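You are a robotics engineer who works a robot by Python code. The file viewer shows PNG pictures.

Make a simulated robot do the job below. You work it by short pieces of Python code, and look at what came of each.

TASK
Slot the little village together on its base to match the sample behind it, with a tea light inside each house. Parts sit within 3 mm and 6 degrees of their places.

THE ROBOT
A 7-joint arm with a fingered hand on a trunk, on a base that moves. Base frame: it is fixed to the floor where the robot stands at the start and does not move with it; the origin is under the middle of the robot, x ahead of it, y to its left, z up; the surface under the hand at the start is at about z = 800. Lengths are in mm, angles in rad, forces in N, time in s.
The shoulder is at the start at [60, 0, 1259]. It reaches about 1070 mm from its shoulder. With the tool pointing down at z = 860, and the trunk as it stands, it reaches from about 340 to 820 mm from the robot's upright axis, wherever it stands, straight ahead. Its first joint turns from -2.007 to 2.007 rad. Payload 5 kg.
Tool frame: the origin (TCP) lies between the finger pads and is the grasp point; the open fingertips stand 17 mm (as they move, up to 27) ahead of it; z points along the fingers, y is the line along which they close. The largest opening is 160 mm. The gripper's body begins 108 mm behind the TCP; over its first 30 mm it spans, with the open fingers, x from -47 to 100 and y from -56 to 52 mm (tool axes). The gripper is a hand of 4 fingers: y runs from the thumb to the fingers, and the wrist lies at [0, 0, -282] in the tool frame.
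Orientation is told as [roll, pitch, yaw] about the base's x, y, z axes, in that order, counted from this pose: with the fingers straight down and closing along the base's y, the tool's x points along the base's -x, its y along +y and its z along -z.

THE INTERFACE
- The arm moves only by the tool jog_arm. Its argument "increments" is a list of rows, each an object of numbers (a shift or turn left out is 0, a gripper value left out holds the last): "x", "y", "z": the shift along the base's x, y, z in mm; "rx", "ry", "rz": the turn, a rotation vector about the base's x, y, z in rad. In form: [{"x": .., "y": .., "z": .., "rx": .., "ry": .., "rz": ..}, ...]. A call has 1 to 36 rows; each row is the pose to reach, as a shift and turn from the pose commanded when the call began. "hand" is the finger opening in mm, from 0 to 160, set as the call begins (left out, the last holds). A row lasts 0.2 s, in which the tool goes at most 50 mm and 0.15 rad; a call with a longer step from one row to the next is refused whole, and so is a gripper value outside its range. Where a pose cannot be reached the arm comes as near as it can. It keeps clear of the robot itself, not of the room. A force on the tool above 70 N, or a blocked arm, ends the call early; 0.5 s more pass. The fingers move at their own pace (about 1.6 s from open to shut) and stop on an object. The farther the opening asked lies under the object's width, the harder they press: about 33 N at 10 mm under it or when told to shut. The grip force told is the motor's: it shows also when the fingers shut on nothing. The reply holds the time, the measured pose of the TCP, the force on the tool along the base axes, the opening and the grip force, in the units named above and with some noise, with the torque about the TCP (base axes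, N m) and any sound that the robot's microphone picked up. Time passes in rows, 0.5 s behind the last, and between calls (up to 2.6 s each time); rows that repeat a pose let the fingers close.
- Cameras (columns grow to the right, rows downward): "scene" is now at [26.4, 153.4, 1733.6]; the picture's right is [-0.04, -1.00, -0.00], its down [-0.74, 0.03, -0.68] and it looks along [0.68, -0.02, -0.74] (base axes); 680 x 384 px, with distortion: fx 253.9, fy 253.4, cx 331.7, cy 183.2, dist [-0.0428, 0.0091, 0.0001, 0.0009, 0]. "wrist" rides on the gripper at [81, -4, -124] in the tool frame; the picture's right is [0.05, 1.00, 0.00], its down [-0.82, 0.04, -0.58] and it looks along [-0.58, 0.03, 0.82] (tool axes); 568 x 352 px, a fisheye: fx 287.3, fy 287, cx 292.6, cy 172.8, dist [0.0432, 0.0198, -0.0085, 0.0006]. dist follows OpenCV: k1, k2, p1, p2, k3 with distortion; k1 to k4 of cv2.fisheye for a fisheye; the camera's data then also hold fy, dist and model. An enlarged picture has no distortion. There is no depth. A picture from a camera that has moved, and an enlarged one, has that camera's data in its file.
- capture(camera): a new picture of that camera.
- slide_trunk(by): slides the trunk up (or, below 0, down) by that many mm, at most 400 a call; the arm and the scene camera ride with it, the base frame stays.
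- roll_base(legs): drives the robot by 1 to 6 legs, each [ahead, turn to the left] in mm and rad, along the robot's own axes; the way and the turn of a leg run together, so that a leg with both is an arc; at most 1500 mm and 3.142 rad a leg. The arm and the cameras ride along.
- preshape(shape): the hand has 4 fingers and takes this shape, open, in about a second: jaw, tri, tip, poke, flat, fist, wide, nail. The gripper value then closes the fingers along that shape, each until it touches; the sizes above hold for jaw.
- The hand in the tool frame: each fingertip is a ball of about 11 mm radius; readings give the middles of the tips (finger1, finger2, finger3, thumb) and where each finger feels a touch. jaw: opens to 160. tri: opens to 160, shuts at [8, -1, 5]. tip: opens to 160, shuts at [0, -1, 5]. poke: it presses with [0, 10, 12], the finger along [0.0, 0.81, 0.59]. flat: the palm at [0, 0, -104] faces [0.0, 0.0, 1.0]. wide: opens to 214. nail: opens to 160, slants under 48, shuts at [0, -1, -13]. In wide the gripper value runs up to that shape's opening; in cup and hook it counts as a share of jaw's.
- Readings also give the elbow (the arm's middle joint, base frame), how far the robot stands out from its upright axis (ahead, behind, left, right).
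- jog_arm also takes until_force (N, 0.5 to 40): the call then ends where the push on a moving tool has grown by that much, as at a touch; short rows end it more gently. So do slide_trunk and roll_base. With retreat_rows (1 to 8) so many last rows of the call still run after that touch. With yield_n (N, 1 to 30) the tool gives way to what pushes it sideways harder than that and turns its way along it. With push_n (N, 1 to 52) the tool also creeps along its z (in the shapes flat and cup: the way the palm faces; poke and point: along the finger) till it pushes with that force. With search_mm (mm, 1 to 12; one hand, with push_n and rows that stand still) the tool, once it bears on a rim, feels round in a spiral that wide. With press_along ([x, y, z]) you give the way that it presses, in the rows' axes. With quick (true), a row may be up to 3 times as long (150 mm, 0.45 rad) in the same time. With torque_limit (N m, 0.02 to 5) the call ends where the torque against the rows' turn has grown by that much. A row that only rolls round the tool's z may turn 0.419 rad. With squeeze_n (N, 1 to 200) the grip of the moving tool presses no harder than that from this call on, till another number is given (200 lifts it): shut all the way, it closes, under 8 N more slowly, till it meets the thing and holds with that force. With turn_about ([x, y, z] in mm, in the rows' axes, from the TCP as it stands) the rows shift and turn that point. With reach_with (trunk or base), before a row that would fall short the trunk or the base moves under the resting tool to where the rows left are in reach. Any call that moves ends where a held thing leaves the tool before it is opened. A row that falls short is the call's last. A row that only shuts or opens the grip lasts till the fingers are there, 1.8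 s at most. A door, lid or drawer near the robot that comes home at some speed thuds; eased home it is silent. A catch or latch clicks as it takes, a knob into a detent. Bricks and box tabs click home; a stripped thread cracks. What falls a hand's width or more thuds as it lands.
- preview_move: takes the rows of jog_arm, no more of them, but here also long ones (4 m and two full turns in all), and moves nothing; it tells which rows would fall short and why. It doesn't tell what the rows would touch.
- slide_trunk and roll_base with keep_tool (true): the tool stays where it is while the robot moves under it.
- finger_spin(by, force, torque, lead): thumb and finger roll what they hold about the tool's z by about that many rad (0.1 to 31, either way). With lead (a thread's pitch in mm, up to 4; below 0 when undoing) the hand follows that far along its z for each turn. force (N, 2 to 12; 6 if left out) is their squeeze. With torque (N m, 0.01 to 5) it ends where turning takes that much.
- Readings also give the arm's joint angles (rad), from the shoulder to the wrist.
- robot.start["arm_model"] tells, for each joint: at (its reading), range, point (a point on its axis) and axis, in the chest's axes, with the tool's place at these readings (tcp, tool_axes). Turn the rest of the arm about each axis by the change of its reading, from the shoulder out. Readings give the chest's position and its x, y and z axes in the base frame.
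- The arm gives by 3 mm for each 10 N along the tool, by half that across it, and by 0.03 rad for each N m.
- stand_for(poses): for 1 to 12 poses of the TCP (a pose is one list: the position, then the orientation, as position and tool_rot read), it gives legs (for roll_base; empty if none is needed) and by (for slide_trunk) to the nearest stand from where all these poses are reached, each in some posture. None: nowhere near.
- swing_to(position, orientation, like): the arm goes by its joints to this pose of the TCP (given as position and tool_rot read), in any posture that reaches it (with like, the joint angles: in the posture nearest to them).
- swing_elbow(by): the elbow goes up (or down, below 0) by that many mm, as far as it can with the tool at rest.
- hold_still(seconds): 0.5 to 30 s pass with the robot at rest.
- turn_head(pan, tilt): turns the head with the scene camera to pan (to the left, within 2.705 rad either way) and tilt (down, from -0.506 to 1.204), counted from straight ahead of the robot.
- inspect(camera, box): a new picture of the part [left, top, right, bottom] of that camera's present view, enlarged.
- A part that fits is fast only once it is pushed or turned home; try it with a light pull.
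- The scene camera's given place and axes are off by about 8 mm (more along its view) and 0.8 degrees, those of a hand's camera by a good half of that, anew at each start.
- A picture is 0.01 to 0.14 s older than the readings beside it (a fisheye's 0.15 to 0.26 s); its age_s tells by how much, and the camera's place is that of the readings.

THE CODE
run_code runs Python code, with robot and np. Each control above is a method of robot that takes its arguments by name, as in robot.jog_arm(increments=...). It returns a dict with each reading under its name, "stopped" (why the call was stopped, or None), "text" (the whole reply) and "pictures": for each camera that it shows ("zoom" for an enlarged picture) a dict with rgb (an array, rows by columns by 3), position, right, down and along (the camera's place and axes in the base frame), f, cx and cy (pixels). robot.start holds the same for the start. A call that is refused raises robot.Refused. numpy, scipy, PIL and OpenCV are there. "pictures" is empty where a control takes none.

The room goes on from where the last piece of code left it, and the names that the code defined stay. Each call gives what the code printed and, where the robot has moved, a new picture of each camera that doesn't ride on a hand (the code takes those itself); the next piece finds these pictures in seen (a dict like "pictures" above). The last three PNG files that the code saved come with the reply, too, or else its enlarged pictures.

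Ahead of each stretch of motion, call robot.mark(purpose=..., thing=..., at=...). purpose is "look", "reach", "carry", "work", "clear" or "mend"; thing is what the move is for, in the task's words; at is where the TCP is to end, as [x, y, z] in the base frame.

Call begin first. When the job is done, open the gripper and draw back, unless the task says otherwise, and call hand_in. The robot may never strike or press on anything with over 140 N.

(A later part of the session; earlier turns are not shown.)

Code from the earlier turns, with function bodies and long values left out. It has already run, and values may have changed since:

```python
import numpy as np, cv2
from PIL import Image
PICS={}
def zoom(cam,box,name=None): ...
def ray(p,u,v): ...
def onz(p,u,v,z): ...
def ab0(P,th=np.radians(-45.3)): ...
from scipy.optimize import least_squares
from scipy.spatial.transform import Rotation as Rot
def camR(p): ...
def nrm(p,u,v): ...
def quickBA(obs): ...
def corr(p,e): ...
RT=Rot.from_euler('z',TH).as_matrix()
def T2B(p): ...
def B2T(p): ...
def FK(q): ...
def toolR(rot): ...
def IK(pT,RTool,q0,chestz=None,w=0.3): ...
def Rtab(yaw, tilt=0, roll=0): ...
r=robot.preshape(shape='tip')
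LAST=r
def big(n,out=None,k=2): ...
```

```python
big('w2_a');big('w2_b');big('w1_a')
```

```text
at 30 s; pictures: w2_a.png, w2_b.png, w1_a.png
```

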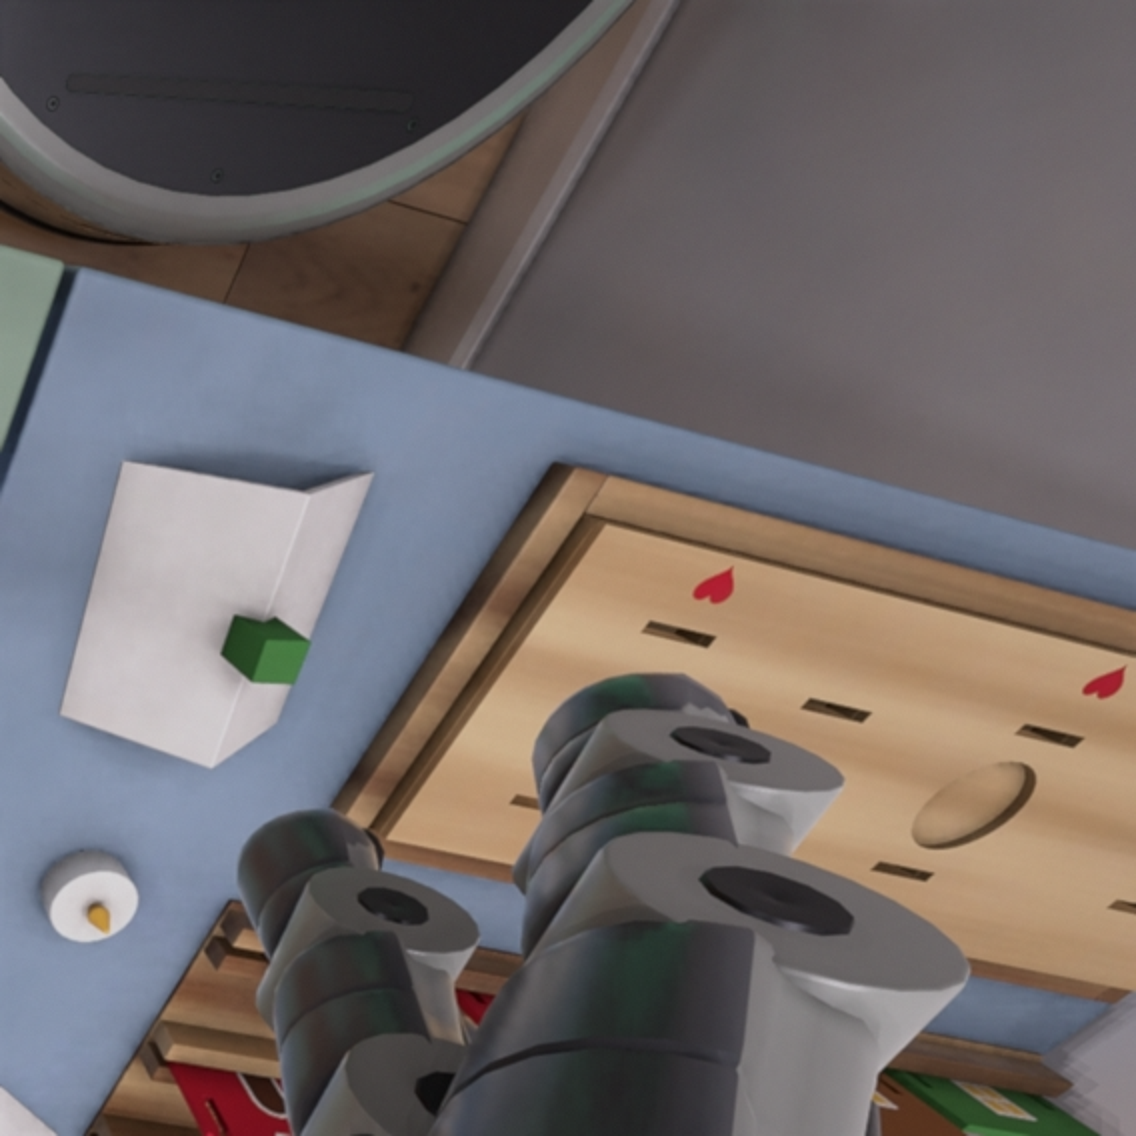

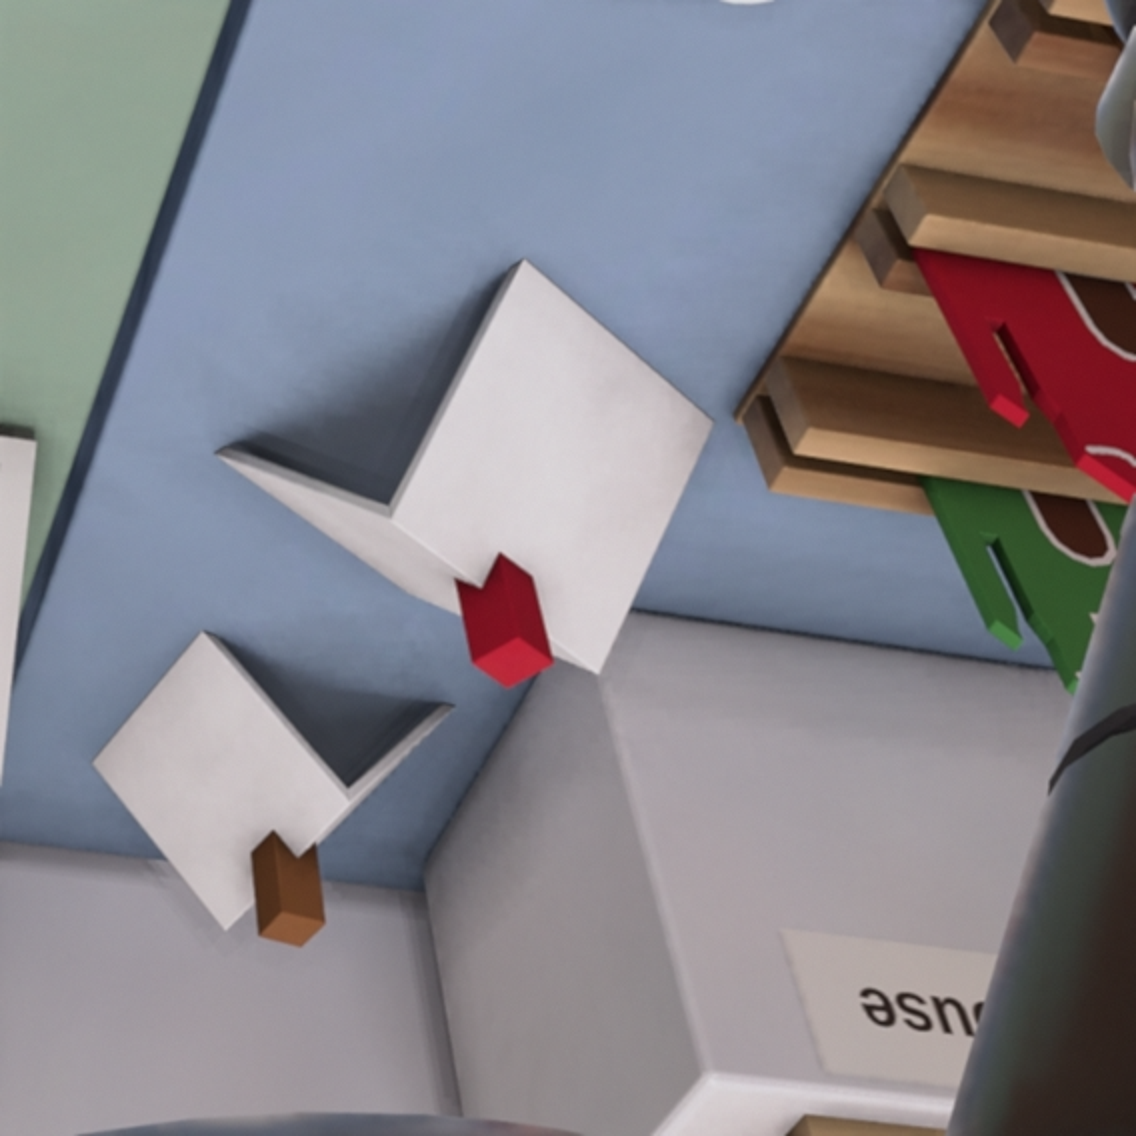

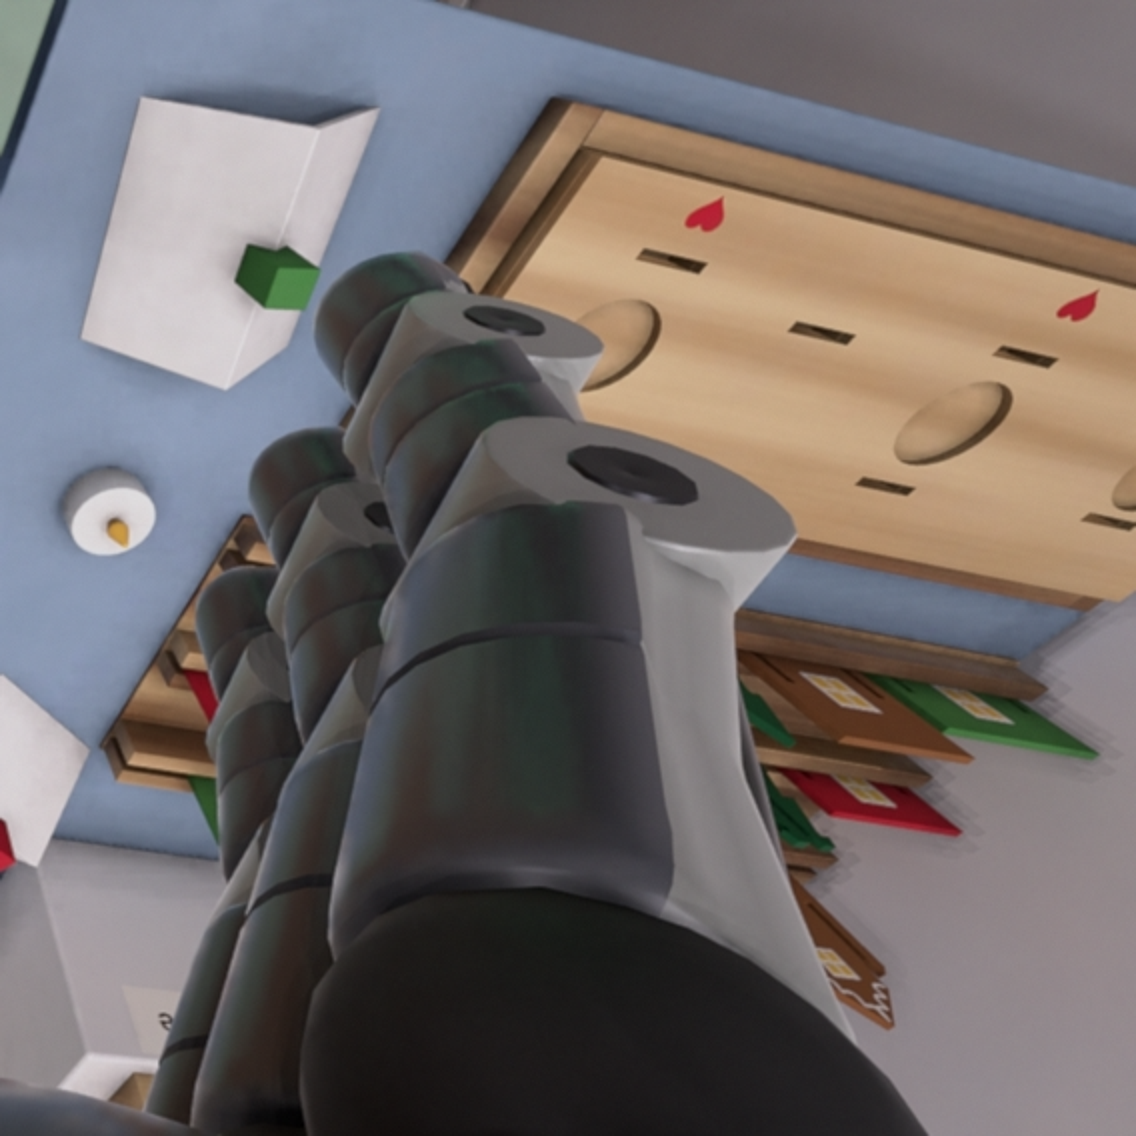

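```python
from scipy import ndimage as ndi
from scipy.sparse import lil_matrix
def blob(n,u,v,kind,rad=40,k=4):
    im=PICS[n]['rgb'].astype(np.float32);x0=max(0,int(u-rad));y0=max(0,int(v-rad));c=im[y0:int(v+rad),x0:int(u+rad)]
    c=cv2.resize(c,None,fx=k,fy=k,interpolation=cv2.INTER_CUBIC)
    uu,vv=int((u-x0+.5)*k),int((v-y0+.5)*k)
    if kind=='slot': g=c[...,0]+c[...,1]
    elif kind=='heart': g=c[...,1]
    elif kind=='win': g=-np.minimum(c[...,0],c[...,1])
    if kind=='win':
        fg=np.percentile(g[max(0,vv-5*k):vv+5*k,max(0,uu-5*k):uu+5*k],30)
    else: fg=np.median(g[vv-k:vv+k,uu-k:uu+k])
    bg=np.median(g);m=g<(fg+bg)/2
    m=ndi.binary_fill_holes(ndi.binary_closing(m,iterations=k//2))
    L,_=ndi.label(m);l=L[vv,uu]
    if l==0: return None
    ys,xs=np.nonzero(L==l);return (xs.mean()+.5)/k-.5+x0,(ys.mean()+.5)/k-.5+y0,len(xs)/k/k
OBS=[]
def add(n,k,**pts):
    for nm,uv in pts.items():
        u,v=(uv[0]+.5)/k-.5,(uv[1]+.5)/k-.5;s=0.8
        if len(uv)>2:
            b=blob(n,u,v,uv[2],rad=int(PICS[n]['f']/45)+6 if n[0]=='s' else 40)
            if b is None or np.hypot(b[0]-u,b[1]-v)>2.5: print('blob miss',n,nm,b,(u,v))
            else: u,v=b[:2];s=0.35
        global OBS
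        OBS=[o for o in OBS if (o[0],o[1])!=(n,nm)]
        OBS.append((n,nm,u,v,s))
S='slot';H='heart';W='win'
add('s0_c',1,h1=(186,109,H),h2=(267,177,H),h3=(400,288,H),s1f=(206,93,S),s1b=(245,63,S),s2f=(283,163,S),s2b=(330,124,S),tr=(357,213,S),s3f=(412,276,S),s3b=(466,224,S),tFL=(101,96),bFR=(436,335),bBR=(531,242))
add('s1_a',1,h1=(400,89.5,H),h2=(362,145,H),h3=(301,232,H),s3f=(312,241,S),s3b=(359,285,S),s1f=(416,101.5,S),s1b=(450.5,128.5,S),s2f=(374.5,155.5,S),tr=(349,205.5,S))
add('w0_b',1,h1=(406.5,470.5,H),h2=(390,417,H),h3=(359,317,H),s1f=(377,480),s2f=(364,425.5),tr=(337,383),gFR=(263,127),gFL=(340,189))
add('s3_a',2,h1=(232,486,H),h2=(580,504,H),h3=(1095,531,H),s1f=(243,411,S),s1b=(264,270,S),s2f=(585,443,S),s2b=(598,273,S),tr=(852,433,S),s3f=(1094,480,S),s3b=(1088,286,S),bFL=(70,506),bBL=(130,170),bFR=(1257,568),bBR=(1238,222))
add('s4_a',2,h1=(326,494,H),h2=(738,513,H),s1f=(340,410,S),s1b=(368,255,S),s2f=(744,445,S),s2b=(761,257,S),tr=(1059,434,S),bFL=(134,517),bBL=(213,146),tFL=(-2,650))
add('s4_a2',2,h3=(475,539,H),tr=(187,431,S),s3f=(473,484,S),s3b=(463,269,S),bFR=(668,581),bBR=(637,200),gFL=(913,620),gFR=(1221,587),gBL=(820,336),gRF=(1114,530),gRB=(1006,237),fl3=(962,23),gc1=(1045,323),gc2=(1095,319),gc3=(1111,362),gc4=(1060,368))
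add('s3_e',2,gFL=(593,673),gFR=(853,644),gBL=(521,418),gRF=(756,607),gRB=(673,345),fl3=(645,147),gc1=(699,430),gc2=(742,426),gc3=(755,464),gc4=(711,470))
add('w2_a',2,h3=(715,587,H),h2=(1104,684,H),s3f=(679,634),tr=(837,710),s2f=(1050,735),s2b=(903,871),bFR=(607,523),bBR=(387,841),gFL=(374,473),gFR=(123,461),gBR=(61,713),gRF=(306,493),gRB=(212,768),fl3=(106,934),gc2=(252,681),gc1=(296,684),gc4=(309,642),gc3=(265,640))
add('w1_a',2,h3=(706,216,H),h2=(1078,307,H),s3f=(672,261),tr=(822,333),s2f=(1026,356),s2b=(885,486),s1b=(1110,521),bFR=(603,155),gFL=(379,107),gFR=(141,97),gBR=(81,338),gRF=(316,128),gRB=(228,389),fl3=(126,548))
add('s0_f',1,gFR=(239,363),gFL=(164,318),gRF=(204,325),r1=(352,157),r2=(430,140),rR1=(401,123),b1=(448,94),b2=(400,47))
add('w0_a',1,r1=(306,111),r2=(150,126),rR1=(242,173),b1=(79,191),b2=(131,256),boxB=(205,240))
add('w2_b',2,r1=(524,260),r2=(215,452),r3=(713,421),rR1=(392,517),rR2=(598,674),b1=(204,631),b2=(455,706),b3=(93,764),bR1=(350,799),bR2=(226,931),rc1=(515,635),rc2=(553,660),rc3=(508,689),rc4=(472,663),bc1=(286,913),bc2=(326,922),bc3=(301,947),bc4=(259,936),boxT=(708,1077))
add('s4_d',2,r1=(787,713),r2=(919,532),r3=(567,604),rR1=(894,510),rR2=(664,405),b1=(843,379),b2=(601,335),b3=(860,251),bR1=(747,267),bR2=(770,135),rc1=(800,437),rc2=(762,421),rc3=(782,397),rc4=(820,412),bc1=(785,173),bc2=(748,168),bc3=(754,144),bc4=(793,148),boxT=(635,134),boxB=(563,439))
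add('s3_d',2,r1=(610,597),r2=(729,428),r3=(421,494),rR1=(702,425),rR2=(505,327),b1=(666,279),b2=(457,237),b3=(686,155),bR1=(583,187),bR2=(604,61),rc1=(618,365),rc2=(585,349),rc3=(604,327),rc4=(636,342),boxT=(476,105),boxB=(419,336))
# windows on the parts: row3 (back): gB1 gR1 gB2 gG1 ; row2: wR1 tA gG2 wG2 gR2 ; row1: wG1 wB1 tB wR2 wB2
add('s3_b',2,gB1=(249,151,W),gR1=(533,204,W),gB2=(816,171,W),gG1=(1082,218,W),gG2=(608,347,W),gR2=(1156,376,W),wB1=(428,546,W),wB2=(1138,577,W),wG1=(175,551,W),fl1=(493,104))
add('s4_b',2,gB1=(329,139,W),gR1=(659,207,W),gB2=(985,160,W),gG1=(1292,219,W),gG2=(744,355,W),wB1=(535,583,W),wG1=(242,593,W))
add('s4_b2',2,gB2=(302,139,W),gG1=(608,197,W),gG2=(63,333,W),gR2=(698,365,W),wB2=(677,592,W))
add('s0_d',1,gB1=(380,76,W),gR1=(488,171,W),gB2=(609,219,W),gG2=(459,240,W),wB1=(326,283,W),wG1=(234,227,W),fl1=(528,133))
add('s0_e',1,gB2=(329,41,W),gG1=(437,130,W),gG2=(193,61,W),gR2=(408,209,W),wB1=(71,97,W),wB2=(336,286,W),fl2=(391,67))
add('w0_a',1,fl2=(377,349))
def grp(n): return n.split('_')[0]
def BA(OBS,cons=None,verbose=True,x_init=None,sig_w=(0.0015,0.4),sig_s=(0.001,0.7)):
    from collections import Counter
    cnt=Counter(o[1] for o in OBS);gs={}
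    for o in OBS: gs.setdefault(o[1],set()).add(grp(o[0]))
    ob=[o for o in OBS if len(gs[o[1]])>1]
    names=sorted({o[1] for o in ob});G=sorted({grp(o[0]) for o in ob});ni={n:i for i,n in enumerate(names)};gi={g:i for i,g in enumerate(G)}
    Rs=np.array([RT.T@camR(PICS[o[0]]) for o in ob]);ts=np.array([B2T(PICS[o[0]]['position']) for o in ob]);cs=np.array([nrm(PICS[o[0]],o[2],o[3]) for o in ob])
    wt=np.array([PICS[o[0]]['f']/o[4] for o in ob]);isw=np.array([o[0][0]=='w' for o in ob]);pi=np.array([ni[o[1]] for o in ob]);gg=np.array([gi[grp(o[0])] for o in ob])
    old=np.array([grp(o[0]) in('s0','s1','w0') for o in ob]);nG=len(G);o0=15+6*nG
    gsig=np.array([[sig_w[0]]*3+[sig_w[1]]*3 if g[0]=='w' else [sig_s[0]]*3+[sig_s[1]]*3 for g in G]).ravel()
    def cams(x):
        e=np.where(isw[:,None],x[6:12],x[:6])+x[15:o0].reshape(-1,6)[gg]
        R=Rs@Rot.from_rotvec(e[:,:3]).as_matrix();t=ts+np.einsum('nij,nj->ni',Rs,e[:,3:])
        Rz=Rot.from_rotvec([0,0,x[14]]).as_matrix()
        R[old]=Rz@R[old];t[old]=t[old]@Rz.T+[x[12],x[13],0];return R,t
    def res(x):
        R,t=cams(x);P=x[o0:].reshape(-1,3);d=np.einsum('nji,nj->ni',R,P[pi]-t);d/=np.linalg.norm(d,axis=1)[:,None]
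        r=(d-cs)*wt[:,None];nn=np.linalg.norm(r,axis=1);r=r*(np.sqrt(2*(np.sqrt(1+(nn/1.5)**2)-1))*1.5/np.maximum(nn,1e-9))[:,None]
        out=[r.ravel(),x[:3]/0.012,x[3:6]/[8,8,20],x[6:9]/0.007,x[9:12]/[4,4,8],x[12:15]/[4,4,0.005],x[15:o0]/gsig]
        if cons: out.append(np.array(cons({n:P[i] for n,i in ni.items()},x)))
        return np.concatenate(out)
    x0=np.zeros(o0+3*len(names))
    if 'EE' in globals(): x0[:15]=EE
    R,t=cams(x0);D=np.einsum('nij,nj->ni',R,cs)
    for n,i in ni.items():
        k=pi==i;A=(np.eye(3)-D[k][:,:,None]*D[k][:,None,:]);x0[o0+3*i:o0+3*i+3]=np.linalg.solve(A.sum(0),np.einsum('nij,nj->i',A,t[k]))
    s=least_squares(res,x0,x_scale='jac',max_nfev=40);x=s.x;P={n:x[o0+3*i:o0+3*i+3] for n,i in ni.items()}
    rr=np.linalg.norm(s.fun[:3*len(ob)].reshape(-1,3),axis=1)
    cov=np.linalg.inv(s.jac.T@s.jac);sd=np.sqrt(np.diag(cov))
    if verbose:
        print('scene',np.degrees(x[:3]),x[3:6],'sd',np.degrees(sd[:3]),sd[3:6]);print('wrist',np.degrees(x[6:9]),x[9:12],'sd',np.degrees(sd[6:9]),sd[9:12]);print('stand',x[12:14],np.degrees(x[14]),'rms',np.sqrt((rr**2).mean()))
        print('out',[(o[0],o[1],round(float(q),1)) for o,q in zip(ob,rr) if q>2.5])
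    return x[:15],{g:x[15+6*i:21+6*i] for g,i in gi.items()},P,{n:sd[o0+3*i:o0+3*i+3] for n,i in ni.items()}
BASEPTS=['h1','h2','h3','s1f','s1b','s2f','s2b','s3f','s3b','tr','bFL','bFR','bBL','bBR']
def cons(P,x):
    zs=np.array([P[n][2] for n in BASEPTS if n in P]);return list((zs-zs.mean())/0.15)
EE,GE,PT,SD=BA(OBS,cons)
for n in PT: print(n,PT[n],SD[n])
```

```text
blob miss s4_b wG1 (np.float64(120.43839268710721), np.float64(293.3220338983051), 656.375) (120.75, 296.25)
blob miss s0_d wG1 (np.float64(234.60613133532087), np.float64(224.29858386944923), 398.3125) (234.0, 227.0)
scene [ 0.25 -0.55  0.43] [-0.74 -1.77 21.38] sd [0.11 0.15 0.21] [1.72 3.33 4.73]
wrist [-0.09 -0.32  0.04] [-3.92  3.31 -4.34] sd [0.13 0.16 0.22] [2.31 2.65 4.81]
stand [2.71 1.13] 0.032260896821807585 rms 0.8321508627127584
out [('s0_c', 'tFL', 2.9), ('w0_b', 'gFL', 6.7), ('s0_f', 'r1', 2.6), ('s0_f', 'b2', 3.0), ('w0_a', 'rR1', 3.1), ('s0_d', 'wG1', 2.6)]
b1 [725.09 283.69 803.03] [3.69 3.36 5.53]
b2 [745.   365.25 802.15] [3.71 3.38 5.54]
b3 [794.24 267.68 803.12] [4.13 3.64 5.63]
bBL [399.88 793.35 823.31] [2.83 2.53 5.36]
bBR [399.49 423.66 823.31] [2.41 2.07 5.36]
bFL [279.81 792.83 823.31] [2.53 2.21 5.36]
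bFR [279.48 424.33 823.3 ] [2.01 1.7  5.36]
bR1 [734.72 324.43 843.34] [3.78 3.36 5.5 ]
bR2 [804.74 308.75 844.54] [4.1  3.65 5.54]
bc1 [762.31 312.61 861.48] [3.95 3.49 5.49]
bc2 [764.88 324.78 861.18] [3.95 3.49 5.49]
bc3 [777.38 321.34 861.86] [4.02 3.54 5.5 ]
bc4 [775.   308.5  861.85] [4.02 3.54 5.5 ]
boxB [690.52 383.77 803.41] [3.5  3.17 5.51]
boxT [691.06 384.12 930.06] [3.53 3.17 5.34]
fl1 [665.21 680.   838.21] [3.84 3.26 5.77]
fl2 [647.05 536.69 837.71] [3.4  3.1  5.51]
fl3 [456.95 328.53 837.08] [2.67 2.33 5.4 ]
gB1 [592.85 757.98 892.26] [3.43 3.04 5.41]
gB2 [592.52 558.18 892.44] [3.13 2.79 5.32]
gBL [373.   369.68 797.52] [4.3  2.61 8.27]
gBR [317.38 204.16 992.95] [ 71.63  89.62 203.17]
gFL [282.57 355.67 802.31] [2.05 1.76 5.4 ]
gFR [296.76 273.09 802.35] [2.18 1.92 5.37]
gG1 [592.15 463.31 872.77] [3.09 2.75 5.34]
gG2 [527.79 627.25 872.28] [2.97 2.61 5.35]
gR1 [592.8  658.08 868.27] [3.26 2.88 5.41]
gR2 [527.31 439.5  868.67] [2.84 2.51 5.32]
gRB [377.56 329.53 844.61] [2.38 2.07 5.36]
gRF [289.82 314.08 842.36] [2.1  1.83 5.33]
gc1 [339.17 329.69 861.8 ] [2.26 1.96 5.33]
gc2 [341.46 316.24 861.17] [2.28 1.98 5.33]
gc3 [328.94 313.86 860.53] [2.24 1.95 5.33]
gc4 [326.5  327.32 860.39] [2.22 1.92 5.33]
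h1 [289.85 743.58 823.32] [2.4  2.08 5.37]
h2 [289.75 633.76 823.29] [2.18 1.85 5.36]
h3 [289.61 473.89 823.3 ] [2.02 1.7  5.36]
r1 [568.35 321.8  802.5 ] [3.04 2.73 5.44]
r2 [651.19 267.56 802.32] [3.4  3.09 5.48]
r3 [611.1  388.6  803.85] [3.21 2.85 5.49]
rR1 [610.4  294.74 850.93] [3.22 2.91 5.38]
rR2 [654.5  362.47 852.45] [3.4  3.03 5.43]
rc1 [624.72 326.64 867.71] [3.29 2.94 5.39]
rc2 [630.8  338.01 868.53] [3.31 2.96 5.39]
rc3 [641.07 330.54 869.95] [3.36 3.   5.4 ]
rc4 [634.78 319.46 869.28] [3.34 2.98 5.39]
s1b [364.95 743.33 823.32] [2.6  2.28 5.36]
s1f [314.97 743.5  823.32] [2.47 2.14 5.36]
s2b [369.82 633.58 823.32] [2.42 2.09 5.36]
s2f [309.79 633.68 823.32] [2.24 1.9  5.36]
s3b [373.66 473.73 823.32] [2.3  1.96 5.36]
s3f [305.67 473.87 823.33] [2.08 1.75 5.36]
tFL [250.48 827.92 801.4 ] [2.96 2.65 6.39]
tr [317.75 549.67 823.33] [2.16 1.82 5.36]
wB1 [462.94 685.21 842.11] [2.83 2.47 5.41]
wB2 [462.47 445.52 842.31] [2.6  2.27 5.34]
wG1 [464.92 773.82 830.28] [3.2  2.69 5.71]
at 30 s; pictures: none, as the robot has not moved
```

```python
OBS=[o for o in OBS if o[1] not in('gBR','wG1') and (o[0],o[1])!=('w0_b','gFL')]
EE,GE,PT,SD=BA(OBS,cons,verbose=False)
def cam(n):
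    p=PICS[n] if isinstance(n,str) else n
    g=grp(n) if isinstance(n,str) else p['g']
    e=(EE[6:12] if g[0]=='w' else EE[:6])+GE.get(g,np.zeros(6))
    Rs=RT.T@camR(p);R=Rs@Rot.from_rotvec(e[:3]).as_matrix();t=B2T(p['position'])+Rs@e[3:]
    if g in('s0','s1','w0'):
        Rz=Rot.from_rotvec([0,0,EE[14]]).as_matrix();R=Rz@R;t=Rz@t+[EE[12],EE[13],0]
    return R,t,p
def proj(n,P):
    R,t,p=cam(n);P=np.asarray(P,float);c=(P.reshape(-1,3)-t)@R
    if p.get('model')=='fisheye':
        rr=np.hypot(c[:,0],c[:,1]);th=np.arctan2(rr,c[:,2]);k=p['dist'];td=th*(1+k[0]*th**2+k[1]*th**4+k[2]*th**6+k[3]*th**8);xy=c[:,:2]*(td/np.maximum(rr,1e-9))[:,None]
    elif p.get('model')=='radial':
        xy=c[:,:2]/c[:,2:];r2=(xy**2).sum(1,keepdims=True);k=p['dist'];xy=xy*(1+k[0]*r2+k[1]*r2**2)
    else: xy=c[:,:2]/c[:,2:]
    return (xy*[p['f'],p.get('fy',p['f'])]+[p['cx'],p['cy']]).reshape(P.shape[:-1]+(2,))
def rayT(n,u,v,k=1):
    R,t,p=cam(n);return t,R@nrm(p,(u+.5)/k-.5,(v+.5)/k-.5)
def onp(n,u,v,ax,val,k=1):
    t,dd=rayT(n,u,v,k);return t+dd*(val-t[ax])/dd[ax]
def rect(n,ax,val,r1,r2,s=4,grid=10,lab=True):
    # plane ax=val; ax0: horizontal = -b, vertical = z ; ax2: horizontal=-b, vertical=a ; ax1: horizontal=a, vertical=z
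    if ax==1: h=np.arange(r1[0],r1[1],1/s)
    else: h=np.arange(r1[1],r1[0],-1/s)
    v=np.arange(r2[1],r2[0],-1/s);Hh,V=np.meshgrid(h,v);Cc=np.full_like(Hh,val,dtype=float)
    P=np.stack({0:[Cc,Hh,V],1:[Hh,Cc,V],2:[V,Hh,Cc]}[ax],-1);uv=proj(n,P).astype(np.float32)
    im=cv2.remap(cam(n)[2]['rgb'],uv[...,0],uv[...,1],cv2.INTER_CUBIC)
    if grid:
        o=im.copy()
        for x in np.arange(np.ceil(r1[0]/grid)*grid,r1[1],grid):
            c=int(round(abs(x-h[0])*s));cv2.line(o,(c,0),(c,im.shape[0]),(0,255,255),1)
        for y in np.arange(np.ceil(r2[0]/grid)*grid,r2[1],grid):
            c=int(round((v[0]-y)*s));cv2.line(o,(0,c),(im.shape[1],c),(0,255,255),1)
        im=cv2.addWeighted(im,.72,o,.28,0)
        st=grid*max(1,int(np.ceil(36/(grid*s))))
        for x in np.arange(np.ceil(r1[0]/st)*st,r1[1],st): cv2.putText(im,'%d'%x,(int(abs(x-h[0])*s)-12,10),0,.38,(255,255,0),1)
        for y in np.arange(np.ceil(r2[0]/st)*st,r2[1],st): cv2.putText(im,'%d'%y,(0,int((v[0]-y)*s)+4),0,.38,(255,255,0),1)
    return im
def save(im,n): Image.fromarray(im).save(n+'.png')
save(np.vstack([rect('s4_b',0,592.6,(610,810),(820,925),7),rect('s4_b2',0,592.6,(400,600),(820,925),7)]),'a')
save(np.vstack([rect('s4_b',0,527.5,(585,825),(805,905),6),rect('s4_b2',0,527.5,(385,625),(805,905),6)]),'b')
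save(np.vstack([rect('s4_b',0,462.7,(585,825),(805,895),6),rect('s4_b2',0,462.7,(385,625),(805,895),6)]),'c')
```

```text
at 30 s; pictures: a.png, b.png, c.png
```

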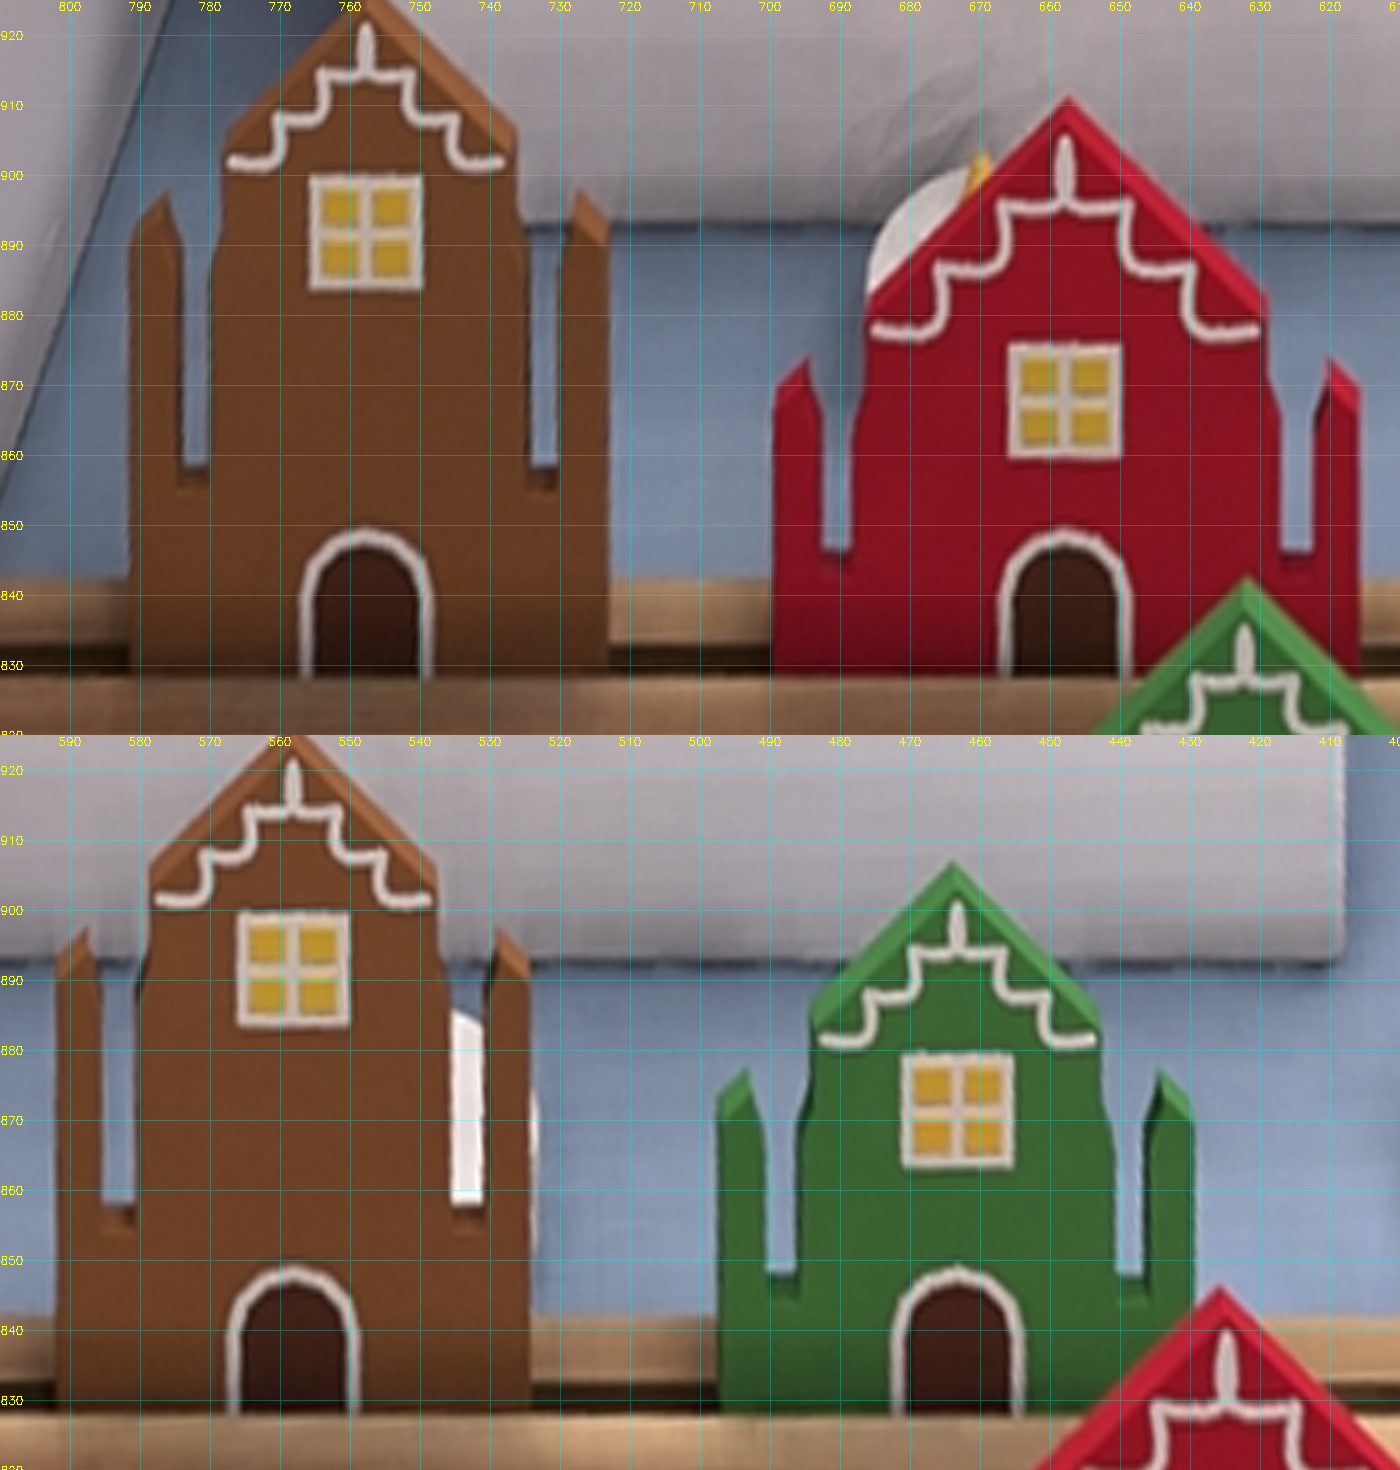

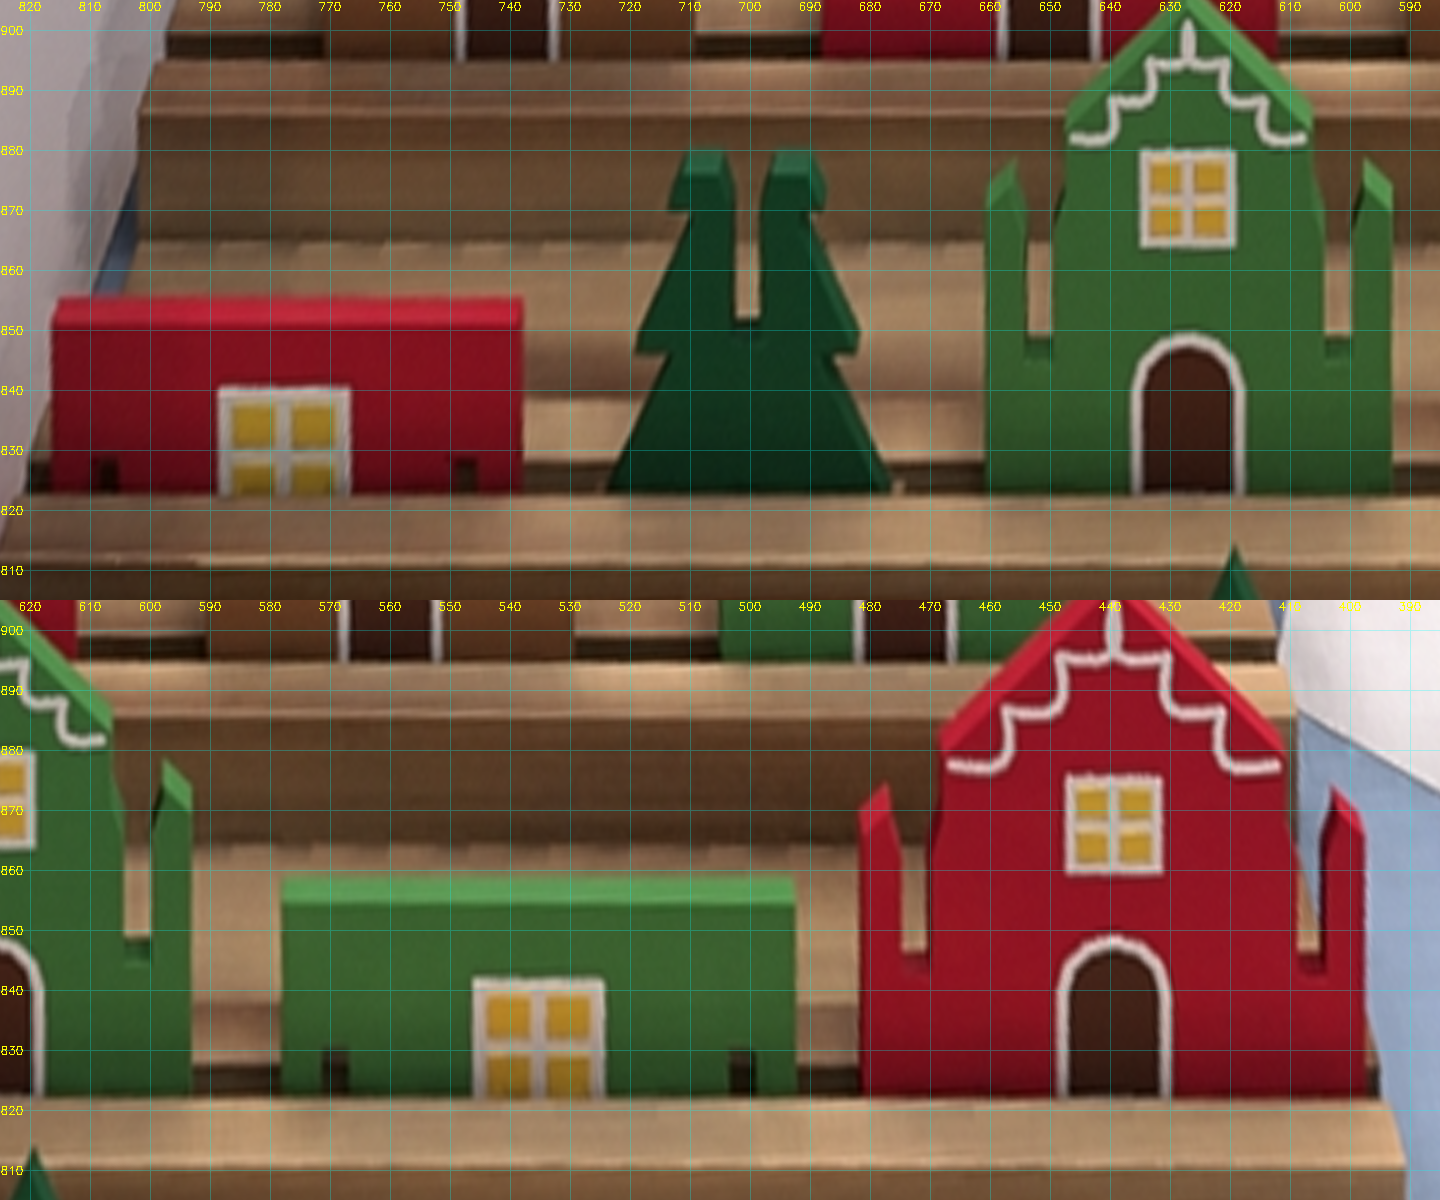

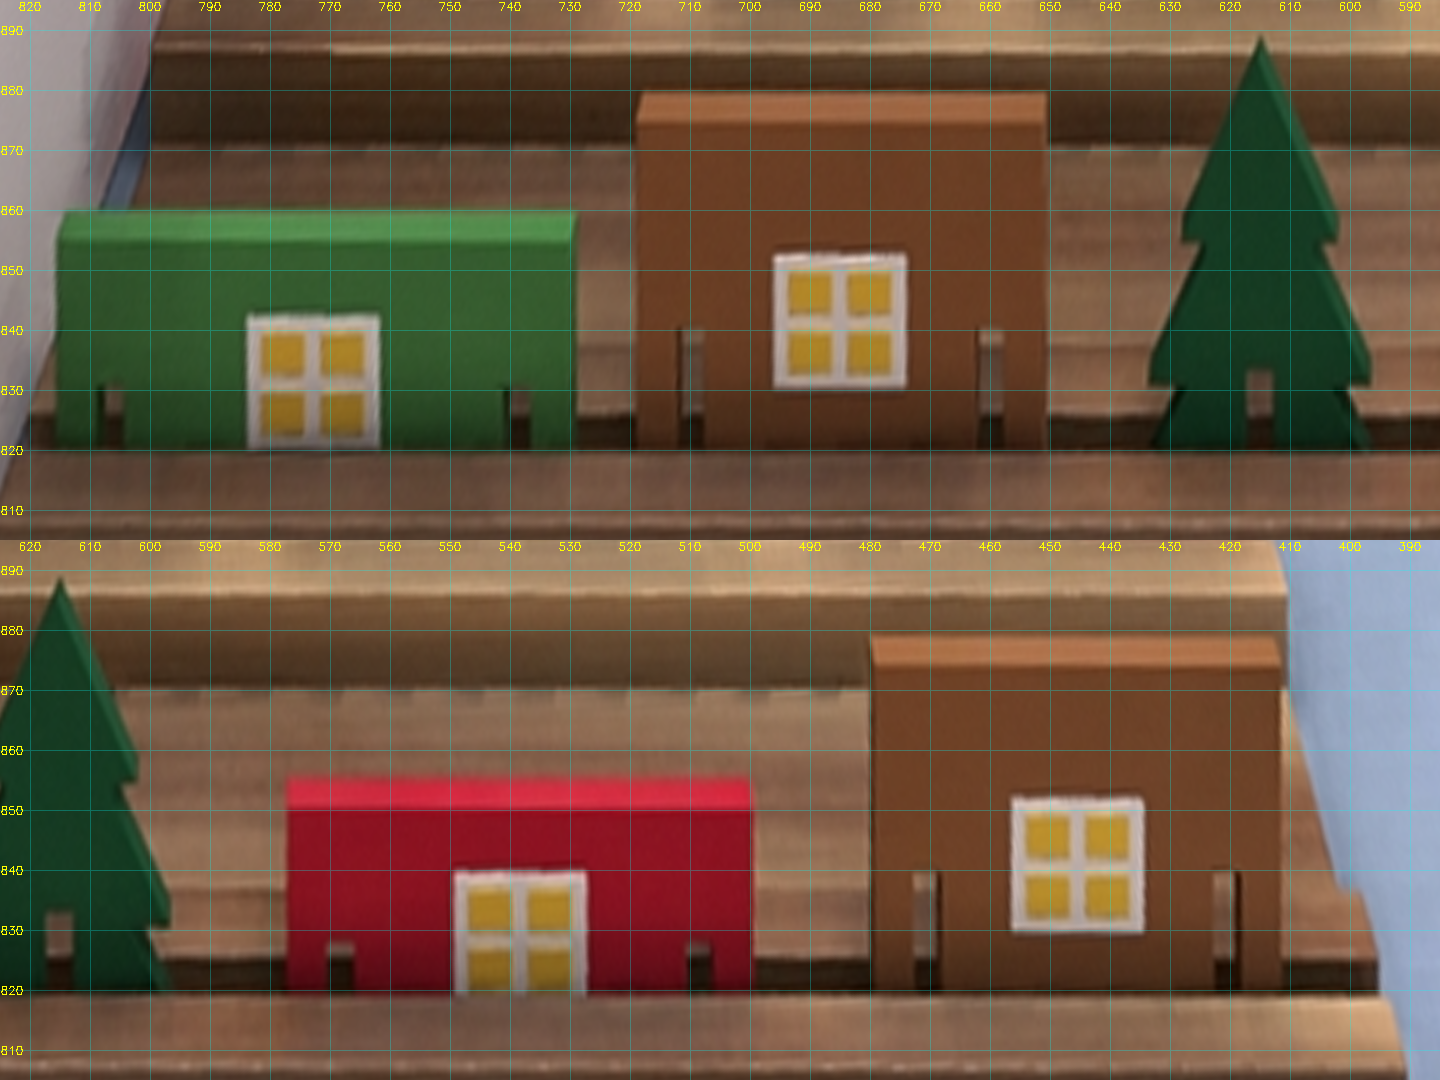

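```python
save(np.hstack([rect('s4_b2',2,821.5,(425,490),(296,360),8),rect('s3_e',2,821.5,(425,490),(296,360),8),rect('w2_a',2,821.5,(425,490),(296,360),8)]),'a')
save(np.hstack([rect('s4_a',2,823.3,(295,385),(710,780),8),rect('s4_a2',2,823.3,(295,385),(440,510),8)]),'b')
def pose(r=None):
    r=r or LAST
    return B2T(r['position']),RT.T@toolR(r['tool_rot'])
def row(p,R,p0,R0_):
    dp=T2B(np.asarray(p)-p0);rv=RT@Rot.from_matrix(R@R0_.T).as_rotvec()
    return dict(x=float(dp[0]),y=float(dp[1]),z=float(dp[2]),rx=float(rv[0]),ry=float(rv[1]),rz=float(rv[2]))
p0,Rc=pose();print(p0)
seq=[([457,328,900],22),([340,743,900],80),([594,758,910],90),([315,743,910],90),([594,558,910],90),([594,463,890],90),([529,439,890],90),([306,474,890],90)]
print(robot.preview_move(increments=[row(p,Rtab(y),p0,Rc) for p,y in seq])['text'])
```

```text
[ 340.75  156.   1020.6 ]
every row is in reach
fingertips at the last pose, as now bent (base frame): [[444.0, 181.0, 904.0], [489.0, 178.0, 884.0], [486.0, 223.0, 904.0], [617.0, 48.0, 886.0]]
at 30 s; pictures: scene, a.png, b.png
```

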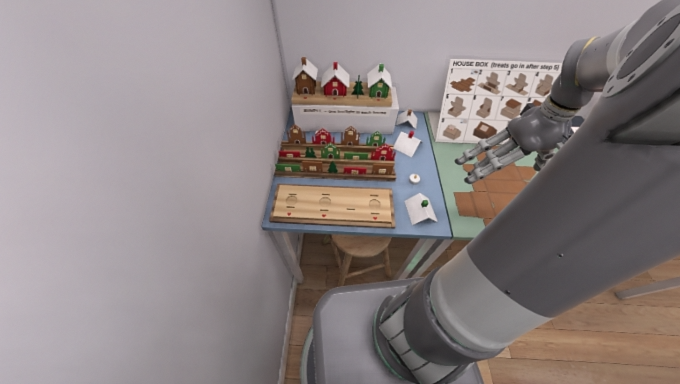

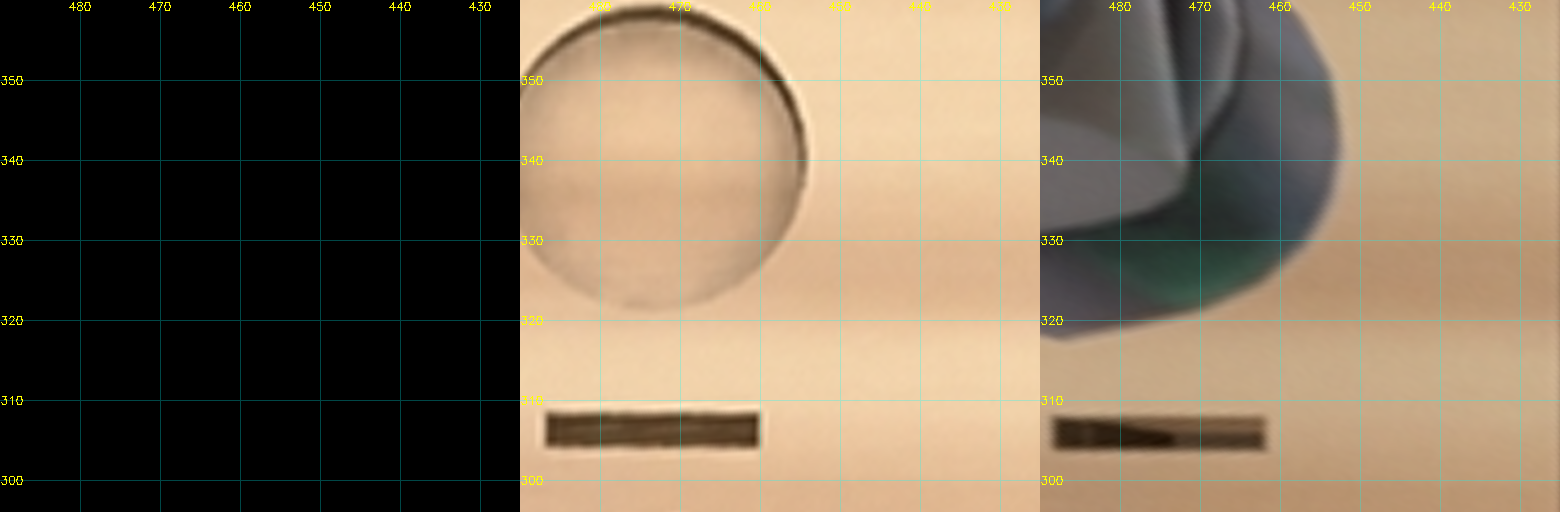

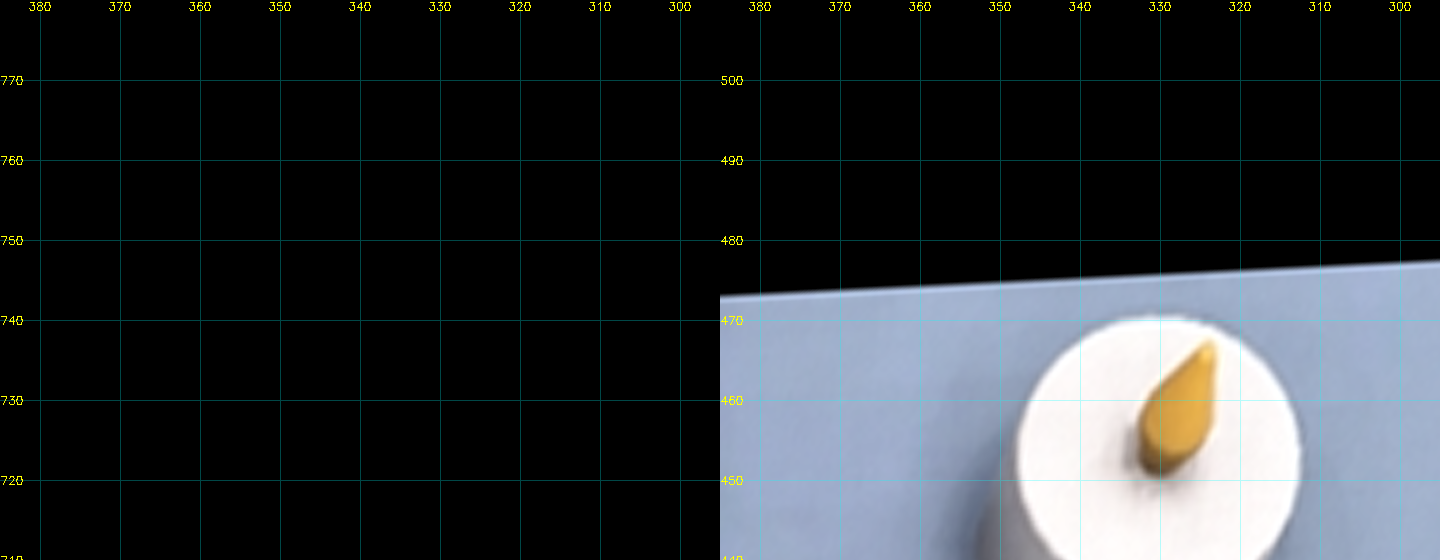

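```python
from scipy.spatial.transform import Slerp
LOG=[]
def show(r,full=False):
    p,R=pose(r);global LAST;LAST=r;LOG.append(r['text'])
    y=RT.T@np.array(r['ft_force'])
    yaw=np.degrees(np.arctan2(-R[0,1],R[1,1]))
    print('t',r['time_s'],'p',p,'yaw %.1f'%yaw,'zax',np.degrees(R[:2,2]),'F',y,'w',r['width'],'gf',r['grasp_force'],'stop',r['stopped'])
    ex=[l for l in r['text'].split('\n') if not l.startswith(('time_s','position','tool_rot','ft_force','wrist_torque','width','grasp_force','shape','fingertips','joint angles','elbow','trunk travel','robot x','stands out','chest','head pan','stops so far'))]
    if ex: print('  ',ex)
    if full: print('   tips',r['fingertips'],'q',r['joint angles'],'elbow',B2T(r['elbow']),'chestz',r['chest position'][2])
def path(wps,v=40.,w=0.13,rad=25.,p0=None,R0_=None,ease=True):
    # wps: list of (p,R) in table frame; rotations between neighbours under 180 deg
    if p0 is None: p0,R0_=pose()
    Ps=[np.array(p0,float)]+[np.array(x[0],float) for x in wps];Rs=[R0_]+[x[1] for x in wps]
    DP=[Ps[0]];DQ=[Rot.from_matrix(Rs[0]).as_quat()];dt=0.02
    for i in range(len(wps)):
        ang=Rot.from_matrix(Rs[i+1]@Rs[i].T).magnitude();T=max(np.linalg.norm(Ps[i+1]-Ps[i])/v,ang/w,dt)
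        n=int(np.ceil(T/dt));s=np.arange(1,n+1)/n
        DP+=list(Ps[i]+s[:,None]*(Ps[i+1]-Ps[i]));DQ+=list(Slerp([0,1],Rot.from_matrix([Rs[i],Rs[i+1]]))(s).as_quat())
    DP=np.array(DP);DQ=np.array(DQ)
    for i in range(1,len(DQ)):
        if DQ[i]@DQ[i-1]<0: DQ[i]*=-1
    k=max(1,int(rad/v/dt))
    if ease:
        X=np.c_[DP,DQ];X=np.vstack([np.repeat(X[:1],2*k,0),X,np.repeat(X[-1:],2*k,0)]);ker=np.ones(2*k+1)/(2*k+1)
        X=np.array([np.convolve(X[:,j],ker,'valid') for j in range(7)]).T;DP,DQ=X[:,:3],X[:,3:]
    n=max(1,int(np.ceil((len(DP)-1)*dt)));idx=np.round(np.linspace(0,len(DP)-1,n+1)).astype(int)[1:]
    return [(DP[i],Rot.from_quat(DQ[i]).as_matrix()) for i in idx]
def run(pts,hand=None,hold=0,full=False,**kw):
    p0,Rc=pose();pts=list(pts)+[pts[-1]]*hold
    while pts:
        ch,pts=pts[:36],pts[36:];rows=[row(p,R,p0,Rc) for p,R in ch]
        a=dict(increments=rows,**kw)
        if hand is not None: a['hand']=hand
        r=robot.jog_arm(**a);show(r,full and not pts)
        if r['stopped']: break
        p0,Rc=ch[-1]
    return r
def go(wps,hand=None,v=40.,w=0.13,rad=25.,hold=0,full=False,**kw):
    return run(path(wps,v,w,rad),hand,hold,full,**kw)
def mark(purpose,thing,p): robot.mark(purpose=purpose,thing=thing,at=[float(x) for x in T2B(p)])
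NW=[2]
def newgrp(c='w'):
    NW[0]+=1;return '%s%d'%(c,NW[0]+(2 if c=='s' else 0)*0+100*(c=='s'))
def wcap(g):
    PICS[g]=robot.capture(camera='wrist')['pictures']['wrist'];return PICS[g]
def zat(g,suffix,P,half=48):
    c='wrist' if g[0]=='w' else 'scene'
    if g not in PICS: PICS[g]=robot.capture(camera=c)['pictures'][c]
    u,v=proj(g,P);Wd,Hh=(568,352) if c=='wrist' else (680,384)
    hv=half if c=='wrist' else half*384/680
    u=np.clip(u,half,Wd-half);v=np.clip(v,hv,Hh-hv)
    z=robot.inspect(camera=c,box=[int(u-half),int(v-hv),int(u+half),int(v+hv)])['pictures']['zoom'];PICS[g+'_'+suffix]=z;return g+'_'+suffix
mark('reach','tea light',[457,328.5,819])
r=go([([457,328.5,890],Rtab(22,0,0))],hand=56,full=True)
g='w3';wcap(g);save(cv2.resize(PICS[g]['rgb'],None,fx=2,fy=2,interpolation=cv2.INTER_CUBIC),'w')
n=zat(g,'a',[457,328.5,820],60);big(n)
print(Rtab(0,0,4)@[0,124,0],Rtab(0,10,0)@[0,0,-100])
```

```text
t 31.9 p [457.05 328.99 886.8 ] yaw 22.0 zax [-0.09 -0.22] F [ 0.   -0.57  0.5 ] w 60.4 gf 0.1 stop None
   ["joints allow a turn about the tool's z of: [6.283, -1.047]"]
   tips [[30.2, 123.3, -13.6], [0.1, 39.4, 5.2], [-30.2, 124.0, -14.0], [0.0, -45.4, 4.0]] q [0.684, 0.457, 0.38, 1.908, -0.487, 0.96, -2.229] elbow [ 145.47  347.2  1409.4 ] chestz 1079.1
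[  0.   123.7   -8.65] [-17.36   0.    98.48]
at 32 s; pictures: scene, w.png, w3_a.png
```

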